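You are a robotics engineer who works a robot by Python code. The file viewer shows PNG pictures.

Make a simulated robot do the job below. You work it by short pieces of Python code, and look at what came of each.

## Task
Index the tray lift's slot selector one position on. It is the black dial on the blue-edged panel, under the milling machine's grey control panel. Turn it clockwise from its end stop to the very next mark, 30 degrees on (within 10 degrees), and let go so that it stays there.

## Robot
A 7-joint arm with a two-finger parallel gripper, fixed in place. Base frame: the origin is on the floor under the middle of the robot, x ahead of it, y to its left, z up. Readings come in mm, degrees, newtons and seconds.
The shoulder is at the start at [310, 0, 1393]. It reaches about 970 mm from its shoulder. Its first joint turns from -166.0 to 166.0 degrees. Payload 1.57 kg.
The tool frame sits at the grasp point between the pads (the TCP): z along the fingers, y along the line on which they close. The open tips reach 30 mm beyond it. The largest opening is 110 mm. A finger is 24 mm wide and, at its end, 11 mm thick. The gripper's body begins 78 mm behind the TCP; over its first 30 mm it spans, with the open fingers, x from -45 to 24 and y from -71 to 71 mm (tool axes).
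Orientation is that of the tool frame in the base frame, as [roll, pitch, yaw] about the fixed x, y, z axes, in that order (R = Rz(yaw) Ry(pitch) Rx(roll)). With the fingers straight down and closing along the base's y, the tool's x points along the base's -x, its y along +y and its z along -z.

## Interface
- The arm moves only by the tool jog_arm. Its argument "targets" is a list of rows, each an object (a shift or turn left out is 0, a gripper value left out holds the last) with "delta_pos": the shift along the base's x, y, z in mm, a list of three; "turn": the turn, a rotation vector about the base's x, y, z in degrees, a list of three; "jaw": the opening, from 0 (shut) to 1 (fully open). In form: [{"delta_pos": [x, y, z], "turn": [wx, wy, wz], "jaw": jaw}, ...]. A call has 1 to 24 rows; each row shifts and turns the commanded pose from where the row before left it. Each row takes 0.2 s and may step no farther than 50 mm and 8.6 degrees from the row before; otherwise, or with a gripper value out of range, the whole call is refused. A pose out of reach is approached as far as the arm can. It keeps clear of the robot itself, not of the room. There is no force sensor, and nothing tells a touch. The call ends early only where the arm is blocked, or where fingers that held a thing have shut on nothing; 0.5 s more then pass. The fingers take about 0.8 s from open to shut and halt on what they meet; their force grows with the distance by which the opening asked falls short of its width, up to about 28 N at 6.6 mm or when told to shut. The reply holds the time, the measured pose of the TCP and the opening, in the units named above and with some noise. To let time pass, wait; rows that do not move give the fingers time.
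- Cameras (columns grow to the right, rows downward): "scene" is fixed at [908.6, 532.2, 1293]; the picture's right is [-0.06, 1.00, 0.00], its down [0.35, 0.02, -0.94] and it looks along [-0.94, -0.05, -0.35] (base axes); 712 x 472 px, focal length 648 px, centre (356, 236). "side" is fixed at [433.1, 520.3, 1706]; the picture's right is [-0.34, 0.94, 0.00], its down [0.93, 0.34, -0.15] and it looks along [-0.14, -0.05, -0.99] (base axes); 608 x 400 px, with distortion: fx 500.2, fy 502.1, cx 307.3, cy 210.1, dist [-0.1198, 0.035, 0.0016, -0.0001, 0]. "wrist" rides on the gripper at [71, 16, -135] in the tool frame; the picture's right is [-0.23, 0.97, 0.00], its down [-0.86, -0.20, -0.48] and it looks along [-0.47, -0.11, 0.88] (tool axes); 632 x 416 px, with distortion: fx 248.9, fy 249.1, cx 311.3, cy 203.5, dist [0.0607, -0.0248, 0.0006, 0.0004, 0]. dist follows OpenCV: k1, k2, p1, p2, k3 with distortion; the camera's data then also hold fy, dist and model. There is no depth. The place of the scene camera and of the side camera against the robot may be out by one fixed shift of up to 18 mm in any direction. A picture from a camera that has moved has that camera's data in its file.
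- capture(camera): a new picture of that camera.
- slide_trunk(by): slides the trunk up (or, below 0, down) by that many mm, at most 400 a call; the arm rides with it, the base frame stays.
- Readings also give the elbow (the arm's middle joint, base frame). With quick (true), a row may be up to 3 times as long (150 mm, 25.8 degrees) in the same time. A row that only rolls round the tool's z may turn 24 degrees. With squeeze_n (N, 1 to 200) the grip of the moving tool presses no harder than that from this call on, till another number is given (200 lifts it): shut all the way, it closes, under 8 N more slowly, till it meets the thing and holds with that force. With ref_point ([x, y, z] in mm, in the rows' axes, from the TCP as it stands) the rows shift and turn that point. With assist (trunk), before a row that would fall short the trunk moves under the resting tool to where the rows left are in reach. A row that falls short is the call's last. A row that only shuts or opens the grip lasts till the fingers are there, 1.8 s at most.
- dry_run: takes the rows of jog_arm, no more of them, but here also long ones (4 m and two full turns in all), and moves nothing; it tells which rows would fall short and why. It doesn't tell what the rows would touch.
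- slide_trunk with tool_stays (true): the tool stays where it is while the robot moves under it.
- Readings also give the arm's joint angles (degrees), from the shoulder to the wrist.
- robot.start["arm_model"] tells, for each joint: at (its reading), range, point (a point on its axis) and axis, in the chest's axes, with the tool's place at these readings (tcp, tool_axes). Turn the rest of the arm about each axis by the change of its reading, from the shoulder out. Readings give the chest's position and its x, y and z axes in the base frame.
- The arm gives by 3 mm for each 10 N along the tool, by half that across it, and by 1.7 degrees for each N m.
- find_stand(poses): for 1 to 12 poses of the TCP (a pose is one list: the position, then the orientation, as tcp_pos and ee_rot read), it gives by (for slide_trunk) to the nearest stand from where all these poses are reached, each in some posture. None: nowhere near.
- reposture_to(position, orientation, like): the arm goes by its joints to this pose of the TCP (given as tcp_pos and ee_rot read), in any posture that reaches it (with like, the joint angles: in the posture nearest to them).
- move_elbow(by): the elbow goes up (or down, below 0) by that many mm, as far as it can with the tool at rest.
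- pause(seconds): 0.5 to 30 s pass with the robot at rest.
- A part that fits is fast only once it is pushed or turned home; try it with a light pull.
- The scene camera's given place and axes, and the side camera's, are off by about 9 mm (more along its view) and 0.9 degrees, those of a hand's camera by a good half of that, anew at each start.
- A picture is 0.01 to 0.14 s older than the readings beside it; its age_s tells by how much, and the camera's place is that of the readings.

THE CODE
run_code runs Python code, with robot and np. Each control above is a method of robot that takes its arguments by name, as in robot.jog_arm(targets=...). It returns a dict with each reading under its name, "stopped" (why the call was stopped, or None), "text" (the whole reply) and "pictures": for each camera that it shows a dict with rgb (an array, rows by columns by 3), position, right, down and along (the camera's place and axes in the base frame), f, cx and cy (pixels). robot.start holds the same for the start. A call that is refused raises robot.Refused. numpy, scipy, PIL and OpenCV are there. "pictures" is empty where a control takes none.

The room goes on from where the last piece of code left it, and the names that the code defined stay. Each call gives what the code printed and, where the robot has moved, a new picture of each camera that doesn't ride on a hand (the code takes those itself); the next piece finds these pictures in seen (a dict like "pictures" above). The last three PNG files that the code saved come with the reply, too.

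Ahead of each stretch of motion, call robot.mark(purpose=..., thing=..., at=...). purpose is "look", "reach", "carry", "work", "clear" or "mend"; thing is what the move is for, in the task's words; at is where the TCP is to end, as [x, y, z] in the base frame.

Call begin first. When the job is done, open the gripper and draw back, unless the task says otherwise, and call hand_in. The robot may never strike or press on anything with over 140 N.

Request:
begin()

```text
The code runs in /workdir/runs/start0.
clock: 0.0
tcp_pos: [272.2, 385.0, 1150.5]
ee_rot: [-179.9, 0.0, -180.0]
gripper_width: 109.9
joint angles: [-37.7, 86.4, -87.4, 128.0, -91.3, 94.3, -14.4]
elbow: [587.0, 262.6, 1368.5]
trunk travel left (down, up): [-568.0, 42.0]
chest position: [310.4, 1.2, 1392.5]
chest axes: [[1.0, 0.0004, -0.0004], [-0.0004, 1.0, -0.001], [0.0004, 0.001, 1.0]]
at 0 s; pictures: scene, side
```

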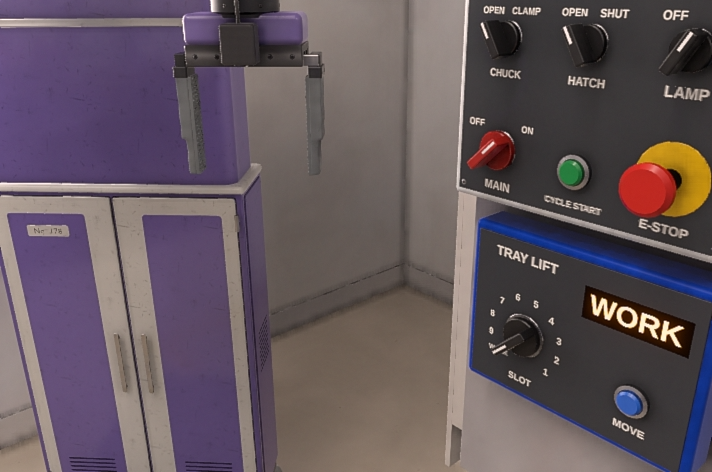

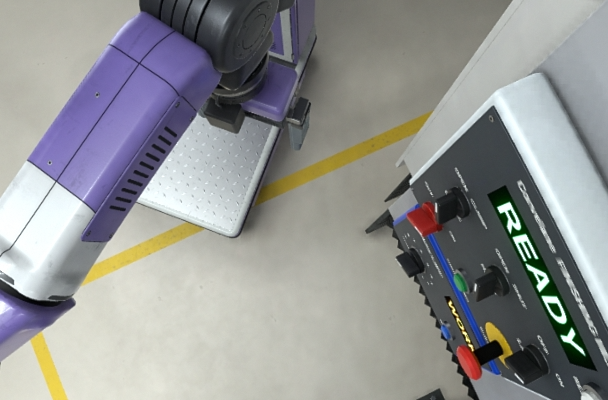

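```python
from PIL import Image
import cv2
print(robot.start.keys())
print(robot.start['arm_model'])
P=robot.start['pictures']
for k,v in P.items(): print(k,{a:b for a,b in v.items() if a!='rgb'})
def crop(img,x0,y0,x1,y1,s,name):
    Image.fromarray(img[y0:y1,x0:x1]).resize(((x1-x0)*s,(y1-y0)*s),Image.BICUBIC).save(name)
crop(P['scene']['rgb'],465,275,585,395,8,'a.png')
crop(P['side']['rgb'],370,200,490,350,7,'b.png')
w=robot.capture(camera='wrist')
print(w['text'])
W0=w['pictures']['wrist']
print({a:b for a,b in W0.items() if a!='rgb'})
Image.fromarray(W0['rgb']).save('c.png')
```

```text
dict_keys(['stopped', 'text', 'clock', 'tcp_pos', 'ee_rot', 'gripper_width', 'joint angles', 'elbow', 'trunk travel left (down, up)', 'chest position', 'chest axes', 'pictures', 'arm_model'])
{'at': [-37.65, 86.35, -87.39, 128.05, -91.27, 94.31, -14.45], 'range': [[-164.0, 164.0], [-84.0, 124.0], [-147.0, 147.0], [2.0, 147.0], [-164.0, 164.0], [-115.0, 115.0], [-172.0, 172.0]], 'point': [[-0.6, -1.6, 100.9], [-0.6, -1.5, 0.9], [89.9, 68.3, -6.3], [277.8, 261.3, -21.3], [182.7, 325.1, -14.0], [-39.6, 382.3, 3.3], [-39.5, 382.3, -66.7]], 'axis': [[0.0004, 0.001, -1.0], [0.6109, -0.7917, -0.0006], [0.7901, 0.6097, -0.0627], [0.0778, 0.0017, 0.997], [-0.9657, 0.2485, 0.0749], [-0.2492, -0.9684, -0.0011], [0.0005, 0.001, -1.0]], 'slides': [False, False, False, False, False, False, False], 'tcp': [-39.4, 382.5, -239.7], 'tool_axes': [[-1.0, -0.0003, -0.0005], [-0.0003, 1.0, 0.001], [0.0005, 0.001, -1.0]]}
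scene {'position': array([ 908.6,  532.2, 1293. ]), 'right': array([-0.0574,  0.9983,  0.    ]), 'down': array([ 0.3487,  0.0201, -0.937 ]), 'along': array([-0.9355, -0.0538, -0.3493]), 'f': 648.4, 'cx': 356.0, 'cy': 236.0, 'age_s': 0.05}
wrist {'position': array([ 199.2,  402.3, 1285.3]), 'right': array([ 0.2265,  0.974 , -0.0024]), 'down': array([ 0.8552, -0.1978,  0.4791]), 'along': array([ 0.4662, -0.1106, -0.8778]), 'f': 248.9, 'cx': 311.3, 'cy': 203.5, 'fy': 249.1, 'dist': array([ 0.0607, -0.0248,  0.0006,  0.0004,  0.    ]), 'model': 'radial', 'age_s': 0.042}
side {'position': array([ 433.1,  520.3, 1706. ]), 'right': array([-0.3407,  0.9402,  0.    ]), 'down': array([ 0.9302,  0.337 , -0.1455]), 'along': array([-0.1368, -0.0496, -0.9894]), 'f': 500.2, 'cx': 307.3, 'cy': 210.1, 'fy': 502.1, 'dist': array([-1.198e-01,  3.500e-02,  1.600e-03, -1.000e-04,  0.000e+00]), 'model': 'radial', 'age_s': 0.069}
taken
{'position': array([ 199.2,  402.3, 1285.3]), 'right': array([ 0.2265,  0.974 , -0.0024]), 'down': array([ 0.8552, -0.1978,  0.4791]), 'along': array([ 0.4662, -0.1106, -0.8778]), 'f': 248.9, 'cx': 311.3, 'cy': 203.5, 'fy': 249.1, 'dist': array([ 0.0607, -0.0248,  0.0006,  0.0004,  0.    ]), 'model': 'radial', 'age_s': 0.042}
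at 0 s; pictures: a.png, b.png, c.png
```

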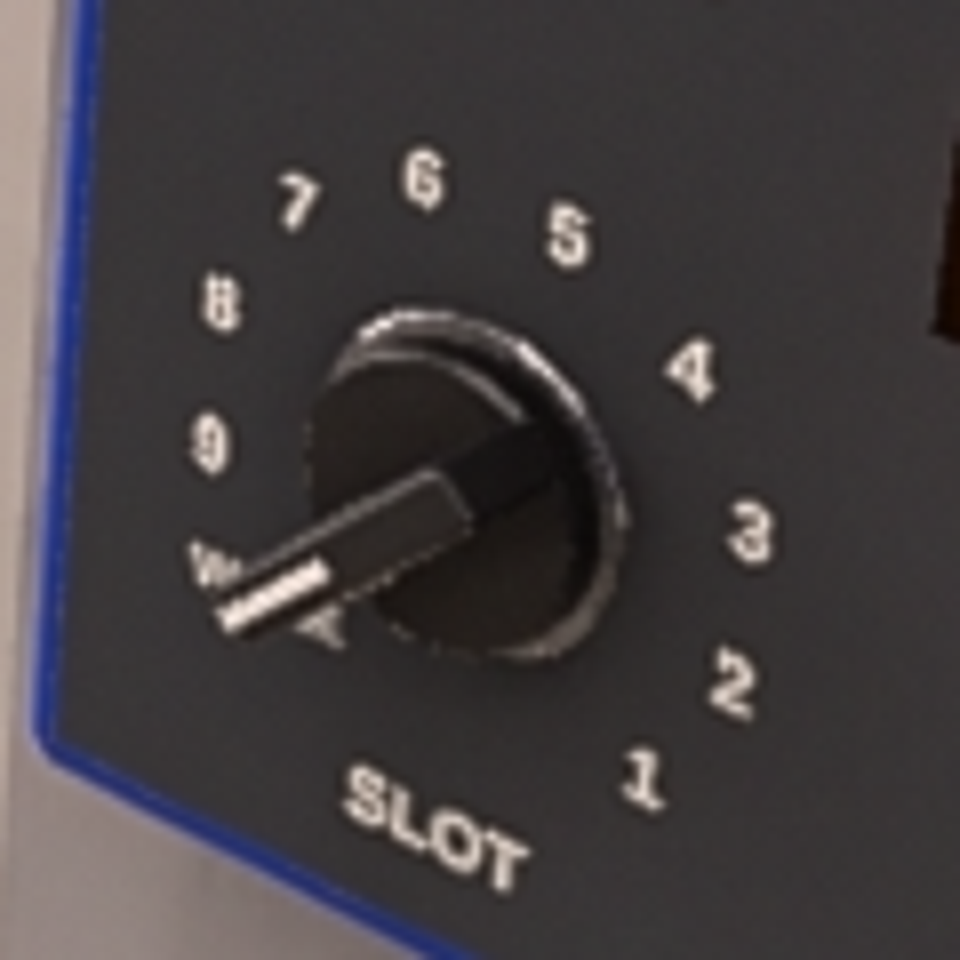

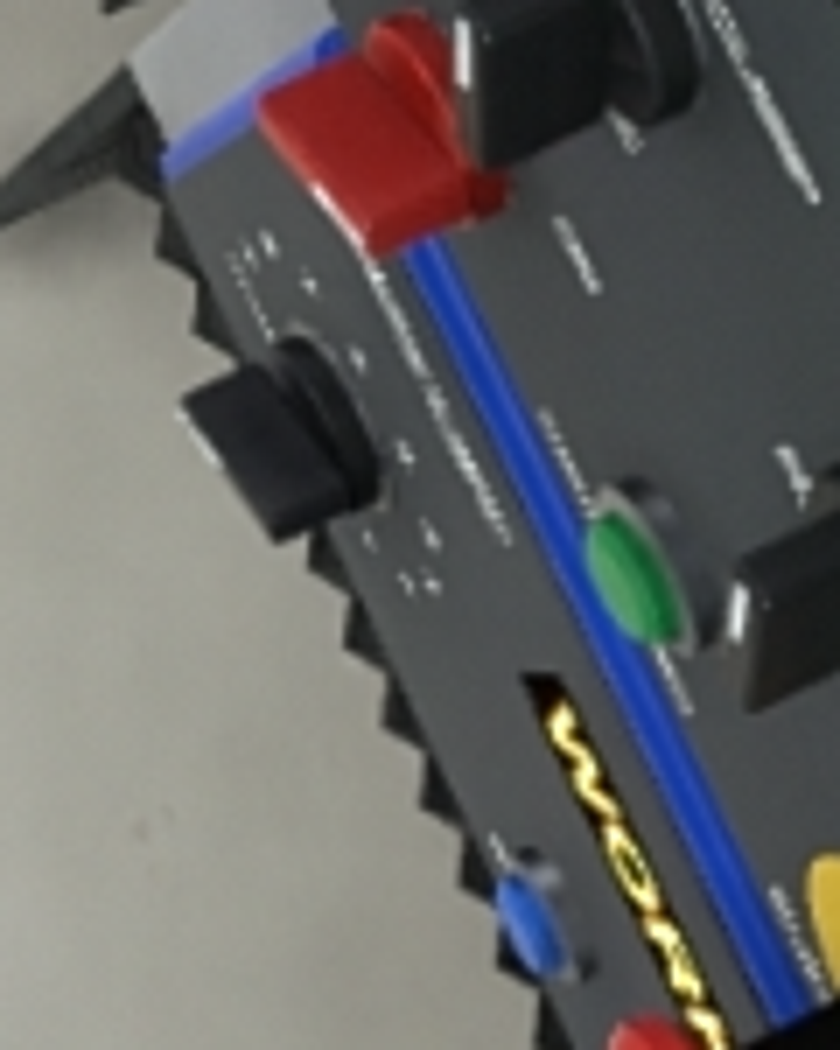

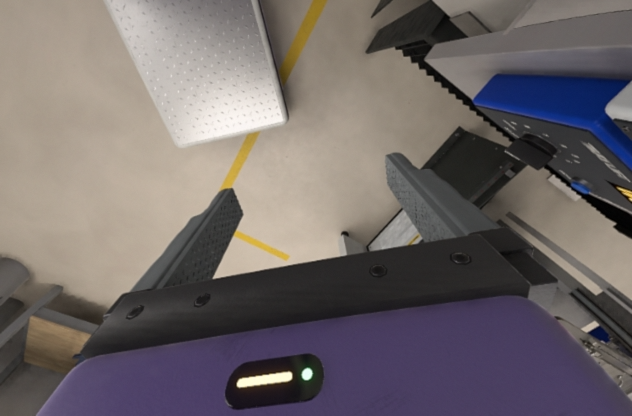

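```python
def ray(c,u,v):
    K=np.array([[c['f'],0,c['cx']],[0,c.get('fy',c['f']),c['cy']],[0,0,1]])
    d=np.array(c.get('dist',np.zeros(5)),float)
    p=cv2.undistortPointsIter(np.array([[[u,v]]],float),K,d,None,None,(3,100,1e-9))[0,0]
    r=p[0]*np.array(c['right'])+p[1]*np.array(c['down'])+np.array(c['along'])
    return np.array(c['position'],float),r/np.linalg.norm(r)
def proj(c,X):
    X=np.atleast_2d(X)-c['position']
    Y=np.stack([X@c['right'],X@c['down'],X@c['along']],1)
    K=np.array([[c['f'],0,c['cx']],[0,c.get('fy',c['f']),c['cy']],[0,0,1]])
    return cv2.projectPoints(Y,np.zeros(3),np.zeros(3),K,np.array(c.get('dist',np.zeros(5)),float))[0][:,0]
def tri(rs):
    A=np.zeros((3,3));b=np.zeros(3)
    for o,d in rs:
        M=np.eye(3)-np.outer(d,d);A+=M;b+=M@o
    X=np.linalg.solve(A,b)
    return X,[round(float(np.linalg.norm(np.cross(X-o,d))),1) for o,d in rs]
np.set_printoptions(precision=2,suppress=True)
S=P['scene'];D=P['side']
sa=lambda x,y:(465+(x+.5)/8-.5,275+(y+.5)/8-.5)
sb=lambda x,y:(370+(x+.5)/7-.5,200+(y+.5)/7-.5)
pairs={'tip':(sa(225,622),sb(185,408)),'back':(sa(450,495),sb(277,540)),'6':(sa(424,178),sb(309,283)),'5':(sa(568,235),sb(359,356)),'4':(sa(692,370),sb(405,452)),'3':(sa(752,532),sb(431,534)),'2':(sa(733,684),sb(432,583)),'1':(sa(643,779),sb(408,584)),'7':(sa(297,200),sb(267,242)),
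'move':((628,403),sb(530,925)),'green':((570,173),sb(632,580)),'estop':((646,189),(469,362)),'dispTL':((586,286),sb(557,676))}
for k,(a,b) in pairs.items(): print(k,*tri([ray(S,*a),ray(D,*b)]))
crop(W0['rgb'],460,60,632,230,6,'c.png')
crop(S['rgb'],440,190,712,472,4,'a.png')
crop(S['rgb'],160,0,350,190,5,'b.png')
```

```text
tip [353.28 631.7  968.29] [1.0, 1.0]
back [375.32 652.61 998.7 ] [0.4, 0.4]
6 [ 327.52  648.   1015.3 ] [8.8, 8.8]
5 [ 337.77  662.97 1012.98] [9.4, 9.4]
4 [ 351.25  677.86 1002.37] [7.3, 7.3]
3 [363.05 687.53 987.8 ] [3.6, 3.6]
2 [370.45 689.91 972.24] [0.9, 0.9]
1 [370.91 684.34 959.76] [4.5, 4.5]
7 [ 321.26  636.31 1009.07] [6.7, 6.7]
move [430.66 734.66 968.33] [0.9, 0.9]
green [ 374.97  679.46 1153.45] [0.5, 0.5]
estop [ 453.16  712.48 1163.  ] [0.4, 0.4]
dispTL [ 386.33  700.45 1055.77] [1.4, 1.4]
at 0 s; pictures: c.png, a.png, b.png
```

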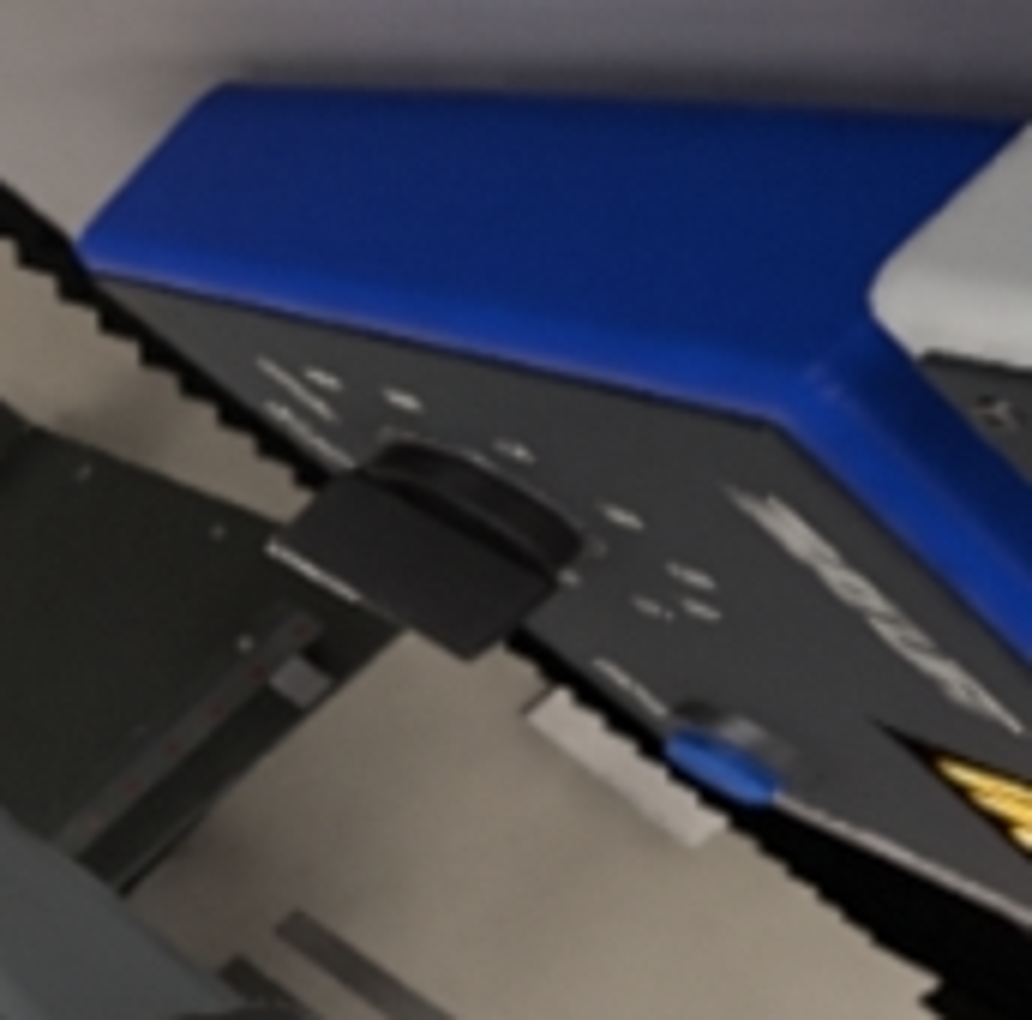

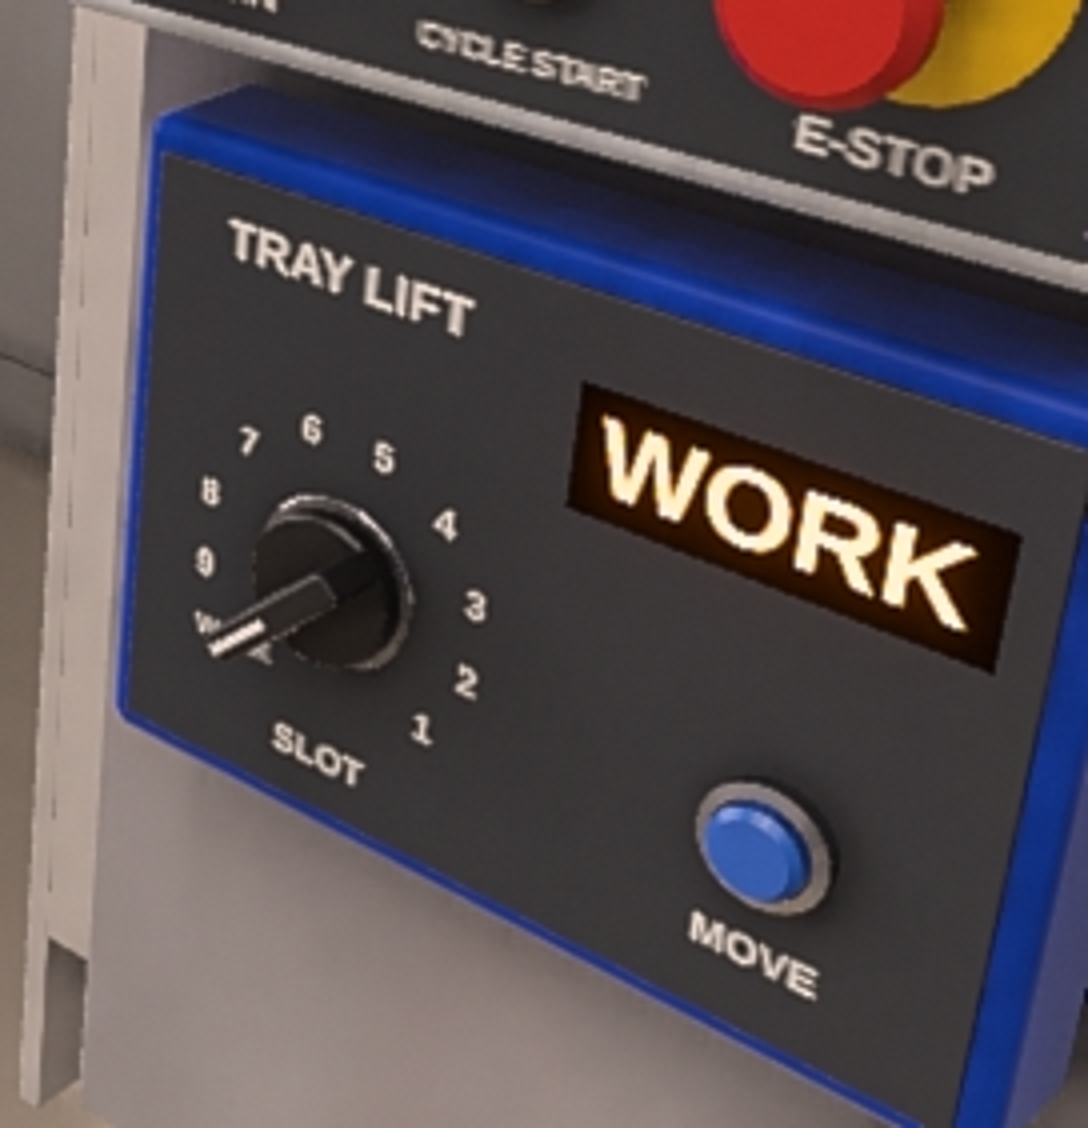

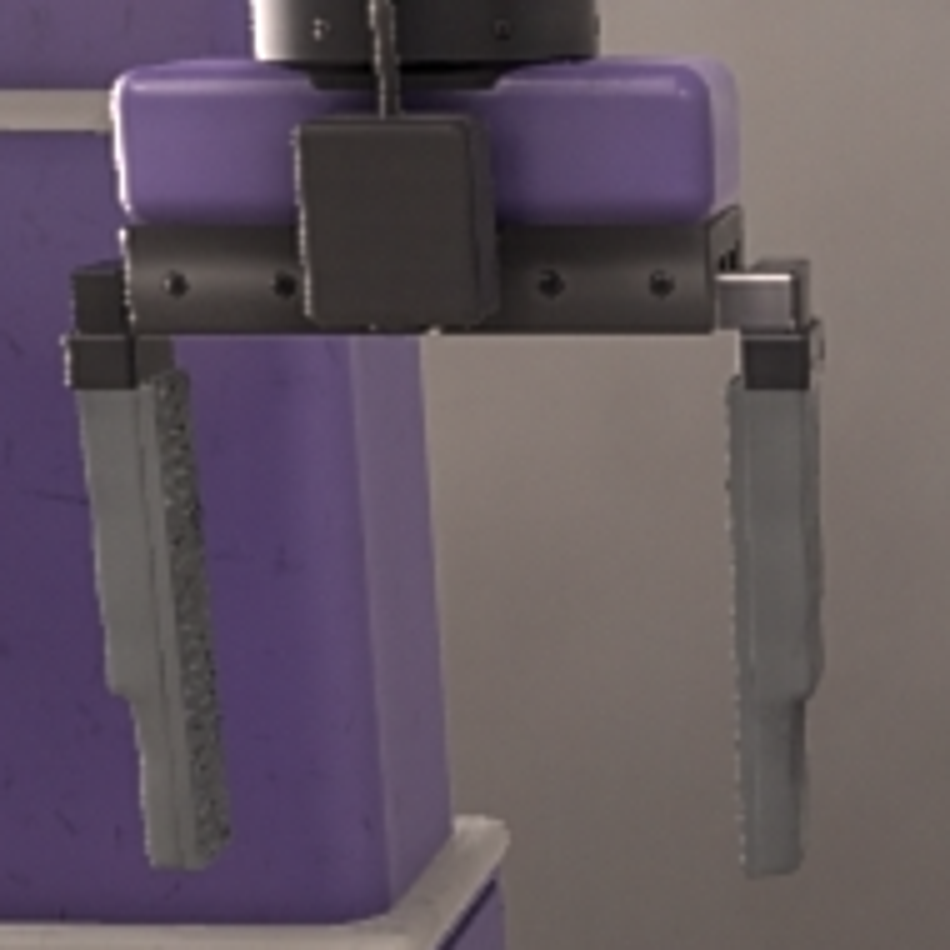

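```python
from scipy.optimize import least_squares
from scipy.spatial.transform import Rotation as Rot
sc=lambda x,y:(460+(x+.5)/6-.5,60+(y+.5)/6-.5)
s4=lambda x,y:(440+(x+.5)/4-.5,190+(y+.5)/4-.5)
s5=lambda x,y:(160+(x+.5)/5-.5,0+(y+.5)/5-.5)
dS={9:sa(210,443),8:sa(221,303),7:sa(297,201),6:sa(424,178),5:sa(568,235),4:sa(692,370),3:sa(752,532),2:sa(733,684),1:sa(643,779)}
dD={1:sb(368,540),2:sb(408,584),3:sb(432,583),4:sb(431,534),5:sb(405,452),6:sb(359,356),7:sb(309,283),8:sb(267,242),9:sb(248,255)}
dW={9:sc(323,378),8:sc(403,400),7:sc(515,449),6:sc(622,516),5:sc(692,575),4:sc(700,609),3:sc(652,607),2:sc(568,578)}
for k in range(2,10): print(k,*tri([ray(S,*dS[k]),ray(D,*dD[k])]),*tri([ray(S,*dS[k]),ray(W0,*dW[k])]))
def adj(c,p):
    c2=dict(c);R=Rot.from_rotvec(np.radians(p[3:6])).as_matrix()
    c2['position']=c['position']+p[:3]
    for k in('right','down','along'):c2[k]=R@c[k]
    return c2
def frame(yaw,tilt):
    y=np.radians(yaw);t=np.radians(tilt)
    n=np.array([np.cos(y)*np.cos(t),np.sin(y)*np.cos(t),np.sin(t)])
    r=np.array([-np.sin(y),np.cos(y),0]);u=np.cross(n,r)
    return r,u,n
def digit(C,r,u,Rr,k):
    a=np.radians(165-30*k);return C+Rr*(np.sin(a)*r+np.cos(a)*u)
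tcp0=np.array(robot.start['tcp_pos'])
print(proj(S,[tcp0+[8,55,-30],tcp0+[8,66,-30],tcp0+[8,-55,-30],tcp0+[8,-66,-30]]),s5(748,876),s5(800,876),s5(205,868),s5(152,868))
def res(x):
    C=x[:3];r,u,n=frame(x[3],x[4]);o=[]
    for c,d,p in((S,dS,x[6:12]),(D,dD,x[12:18]),(W0,dW,x[18:24])):
        c2=adj(c,p)
        for k,v in d.items(): o+=list((proj(c2,digit(C,r,u,x[5],k))[0]-v)/0.4)
    o+=list(x[6:9]/9)+list(x[9:12]/.6)+list(x[12:15]/9)+list(x[15:18]/.6)+list(x[18:21]/3)+list(x[21:24]/.35)
    return np.array(o)
f=least_squares(res,np.r_[350,660,990,-45,0,35,np.zeros(18)])
print(f.x,f.cost,np.sqrt(np.diag(np.linalg.inv(f.jac.T@f.jac)))[:6])
```

```text
2 [372.74 687.09 973.36] [1.2, 1.2] [370.66 685.02 968.64] [5.2, 5.2]
3 [372.56 687.16 993.36] [1.2, 1.2] [370.35 685.19 988.54] [5.3, 5.3]
4 [ 364.89  680.2  1010.03] [1.3, 1.3] [ 363.15  678.23 1005.51] [5.3, 5.3]
5 [ 352.49  667.68 1020.86] [1.1, 1.1] [ 349.85  665.54 1015.85] [5.5, 5.5]
6 [ 337.72  653.4  1020.72] [1.3, 1.3] [ 335.23  651.1  1015.82] [5.6, 5.6]
7 [ 326.02  640.95 1011.63] [1.2, 1.2] [ 322.3   638.48 1006.22] [5.7, 5.7]
8 [318.2  633.68 993.41] [1.6, 1.6] [315.27 631.2  988.43] [5.8, 5.8]
9 [319.04 633.68 974.04] [1.5, 1.5] [314.83 630.89 968.12] [6.2, 6.2]
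[[300.43 177.08]
 [311.29 177.25]
 [192.88 175.44]
 [182.23 175.27]] (309.2, 174.8) (319.6, 174.8) (200.6, 173.2) (190.0, 173.2)
[341.11 654.65 971.92 -45.24   0.08  39.93   2.27  -5.68   0.67  -0.21
  -0.65   0.26  -0.18  -5.23  -0.71  -0.11   0.22  -0.01  -0.23   1.21
   0.    -0.21   0.42   0.06] 8.83263751670073 [3.36 4.32 5.57 0.33 0.39 0.48]
at 0 s; pictures: none, as the robot has not moved
```

```python
fing=[(tcp0+[8,55,-30],s5(748,876)),(tcp0+[8,66,-30],s5(800,876)),(tcp0+[8,-55,-30],s5(205,868)),(tcp0+[8,-66,-30],s5(152,868))]
def res2(x):
    c2=adj(S,x[6:12])
    return np.r_[res(x),np.concatenate([(proj(c2,X)[0]-v)/2 for X,v in fing])]
f=least_squares(res2,f.x);x=f.x
print(x,f.cost,np.sqrt(np.diag(np.linalg.inv(f.jac.T@f.jac)))[:6])
C=x[:3];r,u,n=frame(x[3],0)
S2,D2,W2=adj(S,x[6:12]),adj(D,x[12:18]),adj(W0,x[18:24])
B=np.array([r,u,n])
for nm,a,b,c in(('tip',sa(214,607),sb(183,403),sc(268,545)),('back',sa(432,470),sb(277,541),sc(468,660)),('backbase',sa(525,422),sb(350,503),sc(545,590))):
    X,e=tri([ray(S2,*a),ray(D2,*b),ray(W2,*c)]);print(nm,B@(X-C),e)
def toolR(ang,r=r,u=u,n=n):
    a=np.radians(ang);xx=np.sin(a)*r+np.cos(a)*u;z=-n
    return Rot.from_matrix(np.stack([xx,np.cross(z,xx),z],1))
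def rows(p0,R0,p1,R1,N,j0=None,j1=None,smooth=True):
    t=np.linspace(0,1,N+1)
    s=(0.5*t+0.5*(3*t**2-2*t**3)) if smooth else t
    rv=np.degrees((R1*R0.inv()).as_rotvec());o=[]
    for i in range(N):
        ds=s[i+1]-s[i]
        d={'delta_pos':((np.array(p1)-p0)*ds).tolist(),'turn':(rv*ds).tolist()}
        if j1 is not None:d['jaw']=float(j0+(j1-j0)*s[i+1])
        o.append(d)
    return o
R0=Rot.from_euler('xyz',robot.start['ee_rot'],degrees=True)
pre=C+n*115
for ang in(45,-135):
    R1=toolR(ang);print(ang,pre,R1.as_euler('xyz',degrees=True),np.degrees((R1*R0.inv()).magnitude()))
    rr=rows(tcp0,R0,pre,R1,20,1,.35)+rows(pre,R1,C+n*46,R1,2)+rows(C+n*46,R1,C+n*46,toolR(ang+30),2)
    print(robot.dry_run(targets=rr)['text'])
```

```text
[339.73 653.84 977.17 -45.25   0.04  39.6   -3.5   -5.66   3.07  -0.23
  -0.61   0.23  -1.65  -5.12  -1.35  -0.09   0.27  -0.01  -0.38   2.32
   1.76  -0.11   0.39   0.06] 9.55093139462078 [3.1  2.5  2.51 0.32 0.38 0.36]
tip [-16.21 -13.5   26.89] [0.2, 0.8, 0.7]
back [13.91 17.03 27.  ] [1.7, 2.6, 1.7]
backbase [13.88 16.78  9.81] [1.5, 2.2, 1.9]
45 [420.7  572.18 977.17] [-90.   -45.    44.75] 120.14211611596508
every row is in reach
-135 [420.7  572.18 977.17] [  90.     45.   -135.25] 119.94000281651117
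every row is in reach
at 0 s; pictures: scene, side
```

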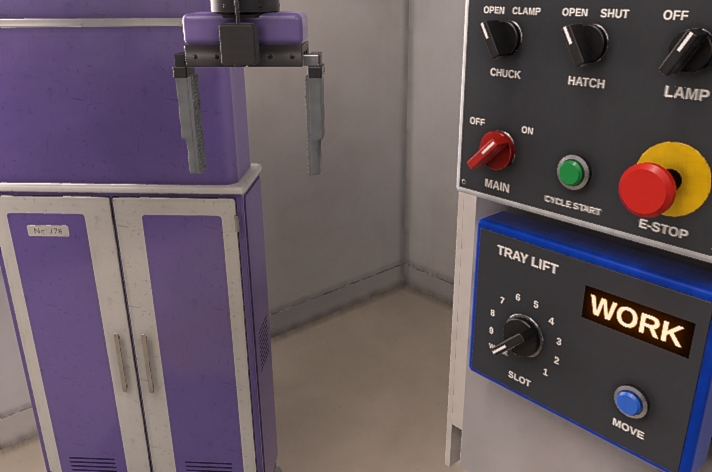

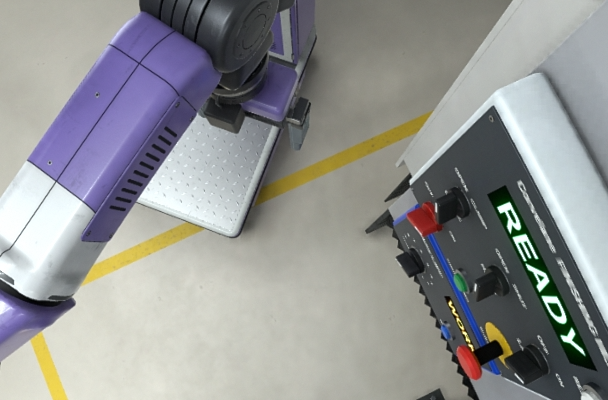

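```python
M=robot.start['arm_model'];q0=np.array(M['at']);ch=np.array(robot.start['chest position'])
def fk(q):
    Rm=np.eye(3);t=np.zeros(3);pts=[]
    for i in range(7):
        p=np.array(M['point'][i]);a=np.array(M['axis'][i]);pts.append(Rm@p+t+ch)
        Ri=Rot.from_rotvec(a/np.linalg.norm(a)*np.radians(q[i]-q0[i])).as_matrix()
        t=t+Rm@(p-Ri@p);Rm=Rm@Ri
    return Rm@np.array(M['tcp'])+t+ch,Rot.from_matrix(Rm@np.array(M['tool_axes']).T),pts
def ik(q,p,R):
    def e(z):
        a,b,_=fk(z);return np.r_[a-p,np.degrees((b*R.inv()).as_rotvec())*5,(z-q)*.05]
    return least_squares(e,q).x
for ang in(45,-135):
    R1=toolR(ang);q=q0.copy();print(ang)
    for s in np.linspace(0,1,11):
        p=tcp0+(pre-tcp0)*s;R=Rot.from_rotvec((R1*R0.inv()).as_rotvec()*s)*R0
        q=ik(q,p,R);h=66-36*s
        pts=R.apply([[0,h,30],[0,-h,30],[24,75,-78],[24,-75,-78],[-45,75,-78],[-45,-75,-78],[100,20,-130]])+p
        print(q.round(),fk(q)[2][3].round(),((pts-C)@n).min().round())
```

```text
45
[-38.  86. -88. 128. -91.  94. -15.] [ 589.  262. 1370.] 59.0
[-30.  80. -87. 125. -93.  89. -18.] [ 615.  223. 1332.] 67.0
[-24.  74. -87. 121. -93.  83. -22.] [ 630.  185. 1293.] 80.0
[-19.  68. -87. 116. -91.  78. -26.] [ 633.  150. 1253.] 98.0
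[-14.  62. -87. 111. -89.  74. -30.] [ 627.  120. 1214.] 99.0
[-11.  55. -86. 105. -86.  70. -34.] [ 612.   97. 1178.] 98.0
[ -9.  49. -85.  99. -82.  67. -39.] [ 591.   81. 1146.] 96.0
[ -8.  43. -82.  92. -77.  65. -43.] [ 566.   73. 1117.] 94.0
[ -8.  37. -79.  84. -72.  63. -47.] [ 540.   71. 1095.] 91.0
[-11.  33. -74.  76. -65.  61. -51.] [ 515.   76. 1078.] 88.0
[-15.  29. -68.  67. -57.  60. -56.] [ 493.   87. 1068.] 85.0
-135
[-38.  86. -88. 128. -91.  94. -15.] [ 589.  262. 1370.] 59.0
[ -33.   85.  -91.  132. -103.   89.  -22.] [ 607.  240. 1361.] 77.0
[ -28.   84.  -96.  135. -117.   83.  -29.] [ 626.  212. 1347.] 82.0
[ -22.   81. -102.  137. -130.   74.  -37.] [ 644.  176. 1330.] 78.0
[ -16.   79. -108.  136. -143.   63.  -45.] [ 658.  136. 1308.] 76.0
[ -10.   76. -114.  132. -155.   49.  -53.] [ 665.   97. 1285.] 75.0
[  -5.   72. -118.  126. -164.   32.  -60.] [ 664.   66. 1261.] 76.0
[  -2.   68. -120.  116. -172.   14.  -65.] [ 655.   48. 1234.] 78.0
[  -2.   63. -119.  103. -177.   -5.  -71.] [ 639.   46. 1203.] 80.0
[  -6.   57. -115.   88. -180.  -25.  -78.] [ 618.   64. 1174.] 83.0
[ -14.   53. -109.   67. -181.  -47.  -85.] [ 589.  108. 1154.] 85.0
at 0 s; pictures: none, as the robot has not moved
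```

```python
pre=C+n*95;R1=toolR(45)
robot.mark(purpose='reach',thing="tray lift's slot selector dial",at=(C+n*43).tolist())
o=robot.jog_arm(targets=rows(tcp0,R0,pre,R1,18,1,.33));print(o['text'])
w=robot.capture(camera='wrist');W1=w['pictures']['wrist'];print(w['text'])
crop(W1['rgb'],0,0,632,416,2,'c.png')
```

```text
clock: 4.6
tcp_pos: [405.1, 584.9, 978.1]
ee_rot: [-90.7, -44.9, 45.2]
gripper_width: 36.0
joint angles: [-17.1, 29.6, -68.8, 68.2, -56.7, 56.7, -55.5]
elbow: [492.1, 95.0, 1066.9]
joints allow a turn about the tool's z of: [280.0, -120.0]
trunk travel left (down, up): [-568.0, 42.0]
chest position: [310.5, 0.8, 1392.5]
chest axes: [[1.0, 0.0, -0.0005], [0.0, 1.0, -0.0008], [0.0005, 0.0008, 1.0]]
taken
at 5 s; pictures: scene, side, c.png
```

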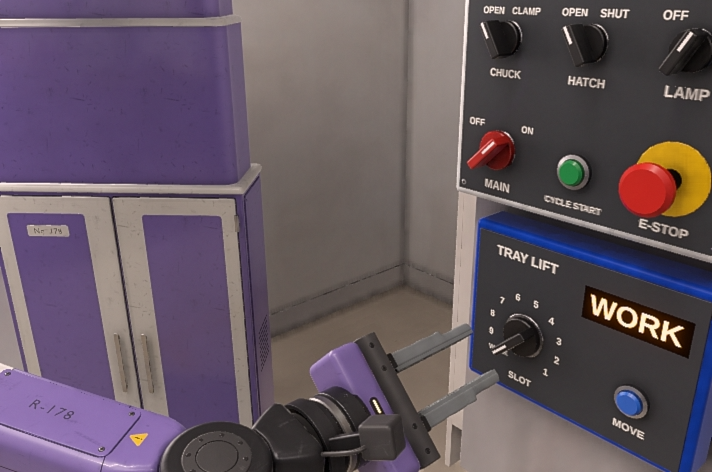

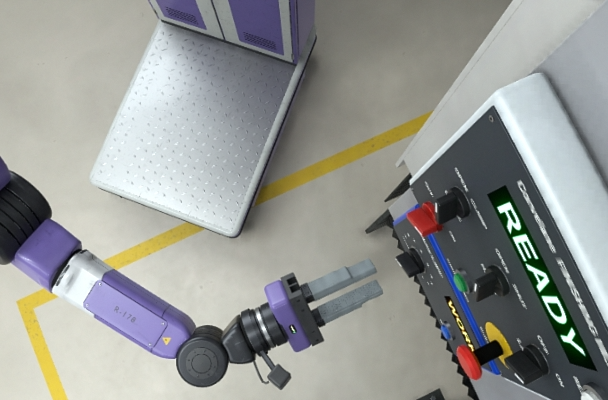

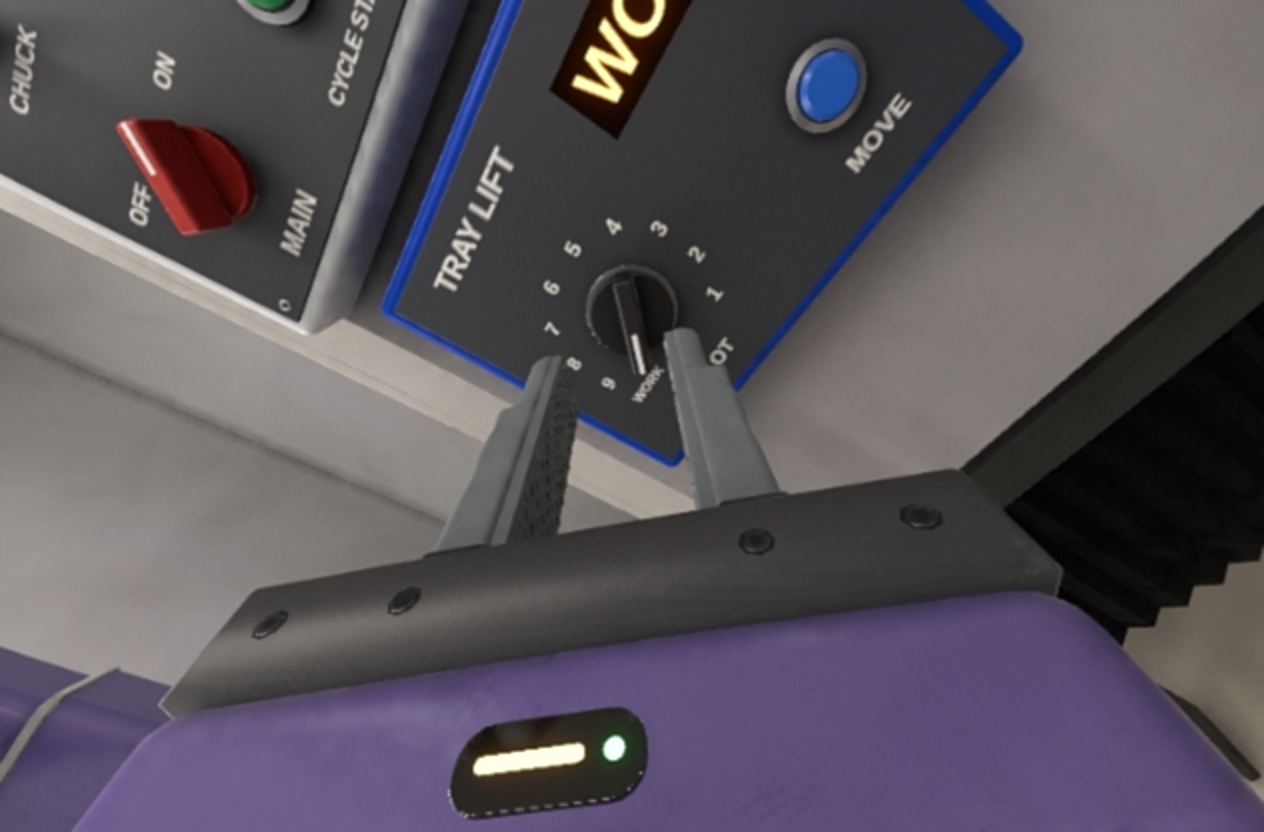

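```python
def avg(cam,N=5):
    cs=[robot.capture(camera=cam) for _ in range(N)]
    c=dict(cs[0]['pictures'][cam])
    c['rgb']=np.mean([k['pictures'][cam]['rgb'] for k in cs],0).astype(np.uint8)
    for key in('position','right','down','along'): c[key]=np.mean([k['pictures'][cam][key] for k in cs],0)
    return c
W1=avg('wrist');S1=avg('scene');D1=avg('side')
g=lambda im:(255*(im/255.)**.7).astype(np.uint8)
crop(g(W1['rgb']),250,100,380,220,8,'c.png')
crop(g(S1['rgb']),430,285,570,405,8,'a.png')
crop(g(D1['rgb']),330,225,450,315,9,'b.png')
print({a:b for a,b in W1.items() if a!='rgb'})
```

```text
{'position': array([ 542.8,  531.9, 1018.1]), 'right': array([ 0.38,  0.37, -0.85]), 'down': array([-0.19, -0.87, -0.46]), 'along': array([-0.91,  0.34, -0.26]), 'f': 248.9, 'cx': 311.3, 'cy': 203.5, 'fy': 249.1, 'dist': array([ 0.06, -0.02,  0.  ,  0.  ,  0.  ]), 'model': 'radial', 'age_s': 0.048}
at 5 s; pictures: c.png, a.png, b.png
```

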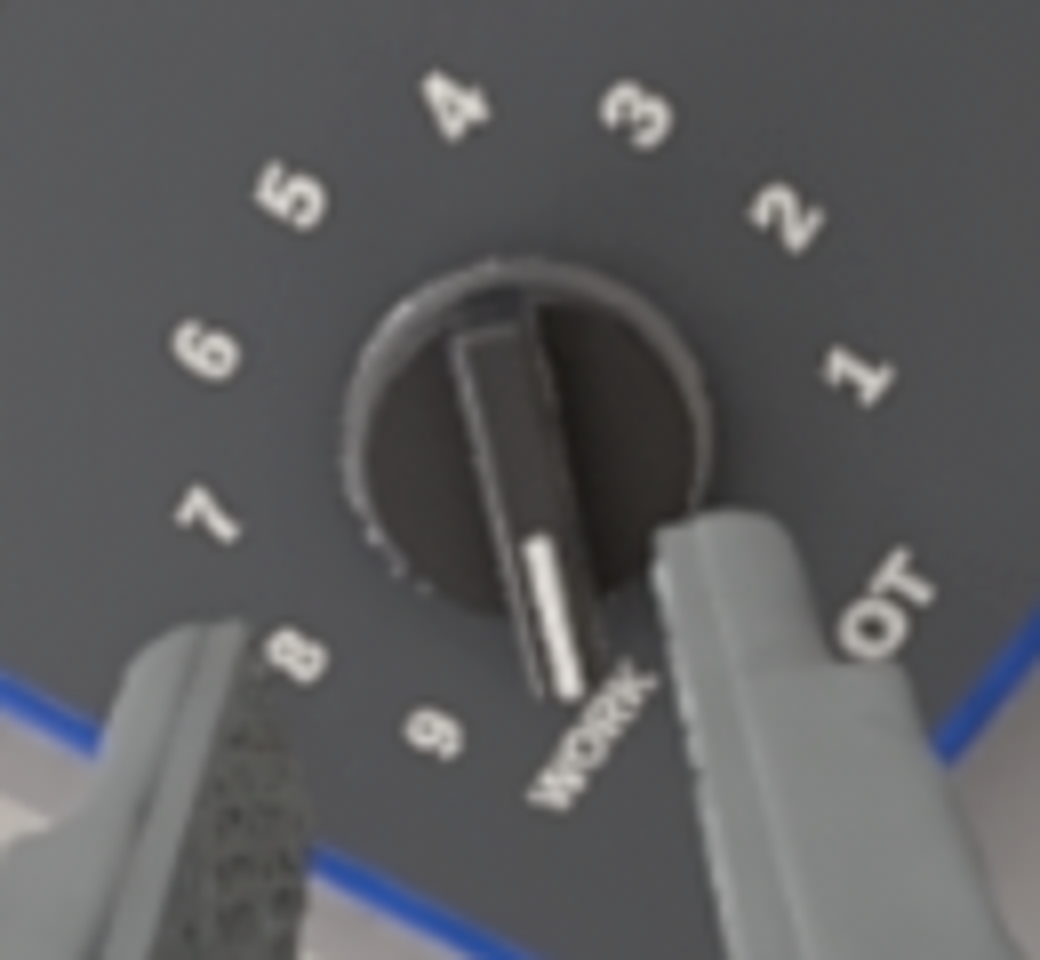

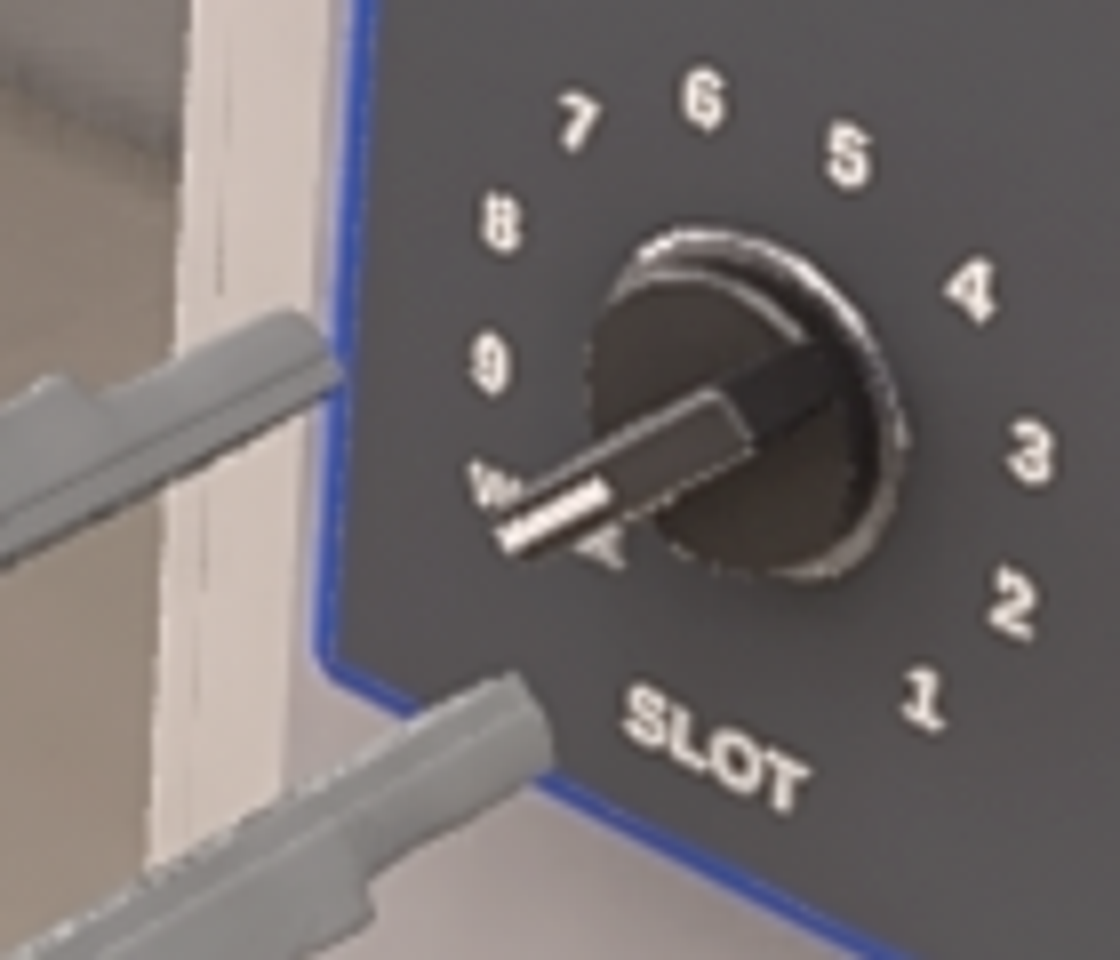

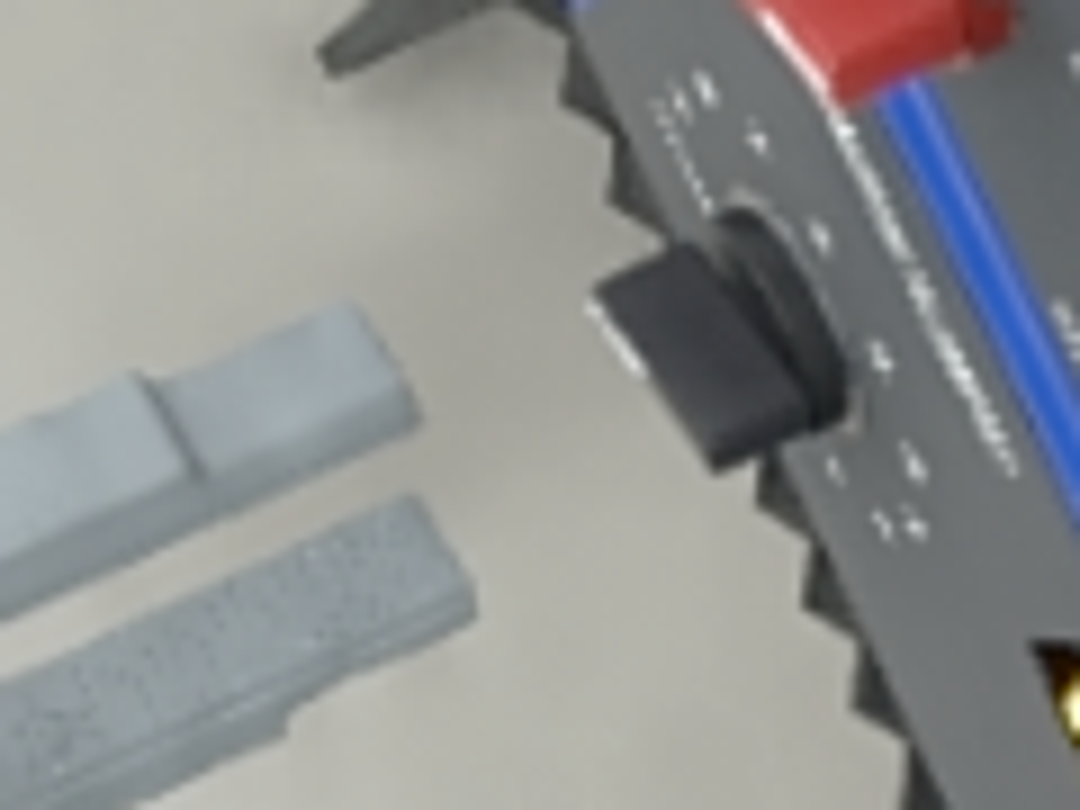

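```python
mk=lambda x0,y0,s:(lambda x,y:np.array([x0+(x+.5)/s-.5,y0+(y+.5)/s-.5]))
cw,cs,cd=mk(250,100,8),mk(430,285,8),mk(330,225,9)
dW1={1:cw(860,374),2:cw(788,217),3:cw(638,115),4:cw(455,105),5:cw(293,196),6:cw(207,351),7:cw(212,517),8:cw(297,657),9:cw(434,733)}
tcp1=np.array(o['tcp_pos']);Rm1=Rot.from_euler('xyz',o['ee_rot'],degrees=True)
def adjw(c,R,p): return adj(c,np.r_[R.apply(p[:3]),R.apply(p[3:])])
def cams(x): return adj(S,x[6:12]),adj(D,x[12:18]),adjw(W0,R0,x[18:24]),adjw(W1,Rm1,x[18:24])
def res3(x,v=False):
    C=x[:3];r,u,n=frame(x[3],x[4]);o=[]
    s,d,w0,w1=cams(x)
    for c,dd,sg in((s,dS,.4),(d,dD,.5),(w0,dW,1.),(w1,dW1,.4)):
        for k,p in dd.items(): o+=list((proj(c,digit(C,r,u,x[5],k))[0]-p)/sg)
    fw=x[24];h=x[25];T=lambda a,b:tcp1+Rm1.apply([a*fw,b*h,30])
    T0=lambda a,b:tcp0+R0.apply([a*fw,b*(h+37),30])
    for c,X,p,sg in((w1,T(1,1),cw(657,530),.7),(w1,T(1,-1),cw(247,622),.7),(s,T(1,-1),cs(346,378),.6),(s,T(1,1),cs(517,672),.6),(d,T(1,-1),cd(422,425),.6),(d,T(1,1),cd(474,578),.6),(d,T(-1,1),cd(415,492),.6),(w0,T0(1,1),(386,154),1.5),(w0,T0(1,-1),(232,188),1.5),(s,T0(-1,1),s5(748,876),1.5),(s,T0(-1,-1),s5(205,868),1.5)):
        e=proj(c,X)[0]-p;o+=list(e/sg)
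        if v:print(e)
    # display corners (on the plane)
    for i,obs in((26,((s,s4(584,380)),(w1,mk(0,0,2)(550,91)),(d,sb(557,676)))),(28,((s,s4(567,504)),(w1,mk(0,0,2)(618,139)),(d,sb(520,675))))):
        for c,p in obs:o+=list((proj(c,C+x[i]*r+x[i+1]*u)[0]-p)/.7)
    o+=list(x[6:9]/9)+list(x[9:12]/.6)+list(x[12:15]/9)+list(x[15:18]/.6)+list(x[18:21]/3)+list(x[21:24]/.35)+[(fw-11)/1.5,(h-18)/.5]
    return np.array(o)
f=least_squares(res3,np.r_[x[:18],np.zeros(6),11,18,60,70,60,40]);x3=f.x
res3(x3,True);print(x3,f.cost,np.sqrt(np.diag(np.linalg.inv(f.jac.T@f.jac)))[:6])
C=x3[:3];r,u,n=frame(x3[3],0);B=np.array([r,u,n]);s,d,w0,w1=cams(x3)
print('tcp in dial frame',B@(tcp1-C))
for nm,a,b,c in(('stripe out',cs(503,545),cd(592,302),cw(570,698)),('stripe in',cs(606,489),cd(640,375),cw(537,537)),('back -y',cs(714,390),cd(706,452),cw(453,340)),('back +y',cs(754,446),cd(718,473),cw(526,324)),('base -y',cs(806,343),cd(803,400),cw(463,310))):
    X,e=tri([ray(s,*a),ray(d,*b),ray(w1,*c)]);print(nm,B@(X-C),e)
```

```text
[ 0.46 -0.08]
[ 0.45 -0.73]
[0.53 0.07]
[0.08 0.02]
[0.15 0.44]
[-0.52  0.51]
[-0.19  0.12]
[-2.74  4.14]
[-0.92  2.48]
[-0.77 -0.91]
[-0.74 -0.9 ]
[338.89 657.02 973.76 -45.01   0.13  39.98   3.32  -0.69   1.68  -0.27
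  -0.46   0.52  -3.4   -2.14   3.28  -0.14   0.04   0.41   1.89   3.54
  -1.9    0.25   0.4   -0.21  11.36  18.7   57.63  75.19  57.98  44.3 ] 21.888565410475618 [0.49 0.54 0.33 0.33 0.38 0.19]
tcp in dial frame [-4.16  4.34 97.81]
stripe out [-14.87 -14.8   27.65] [0.4, 0.1, 0.4]
stripe in [-0.87 -0.98 27.86] [0.3, 0.3, 0.1]
back -y [12.9  18.08 27.41] [0.1, 0.5, 0.4]
back +y [17.65 12.15 25.79] [0.2, 0.1, 0.2]
base -y [12.34 16.94  9.02] [0.6, 0.4, 0.7]
at 5 s; pictures: none, as the robot has not moved
```

```python
G=C+n*43.5
robot.mark(purpose='reach',thing="tray lift's slot selector dial",at=G.tolist())
dl=G-tcp1;ax=(dl@n)*n;lat=dl-ax
RG=toolR(45,r,u,n);rv=np.degrees((RG*R1.inv()).as_rotvec());print(dl,rv,np.degrees((RG*Rm1.inv()).as_rotvec()))
rr=[{'delta_pos':(ax*a+lat*b).tolist(),'turn':(rv*b).tolist()} for a,b in zip([.2,.27,.25,.18,.1],[.4,.4,.2,0,0])]
o2=robot.jog_arm(targets=rr);print(o2['text']);print(B@(np.array(o2['tcp_pos'])-C))
W2=avg('wrist');S2=avg('scene');D2=avg('side')
crop(g(W2['rgb']),250,120,380,240,8,'c.png')
crop(g(S2['rgb']),430,285,570,405,8,'a.png')
crop(g(D2['rgb']),330,225,450,315,9,'b.png')
```

```text
[-35.46  41.35  -4.34] [0.   0.   0.24] [0.42 0.28 0.29]
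clock: 6.1
tcp_pos: [369.9, 626.9, 974.2]
ee_rot: [-90.0, -45.3, 44.9]
gripper_width: 36.0
joint angles: [-28.8, 31.9, -64.4, 61.5, -51.8, 53.0, -60.1]
elbow: [481.2, 134.3, 1078.5]
joints allow a turn about the tool's z of: [280.0, -110.0]
trunk travel left (down, up): [-568.0, 42.0]
chest position: [310.4, 0.9, 1392.5]
chest axes: [[1.0, 0.0, -0.0005], [0.0, 1.0, -0.001], [0.0005, 0.001, 1.0]]
[ 0.64  0.44 43.22]
at 6 s; pictures: scene, side, c.png, a.png, b.png
```

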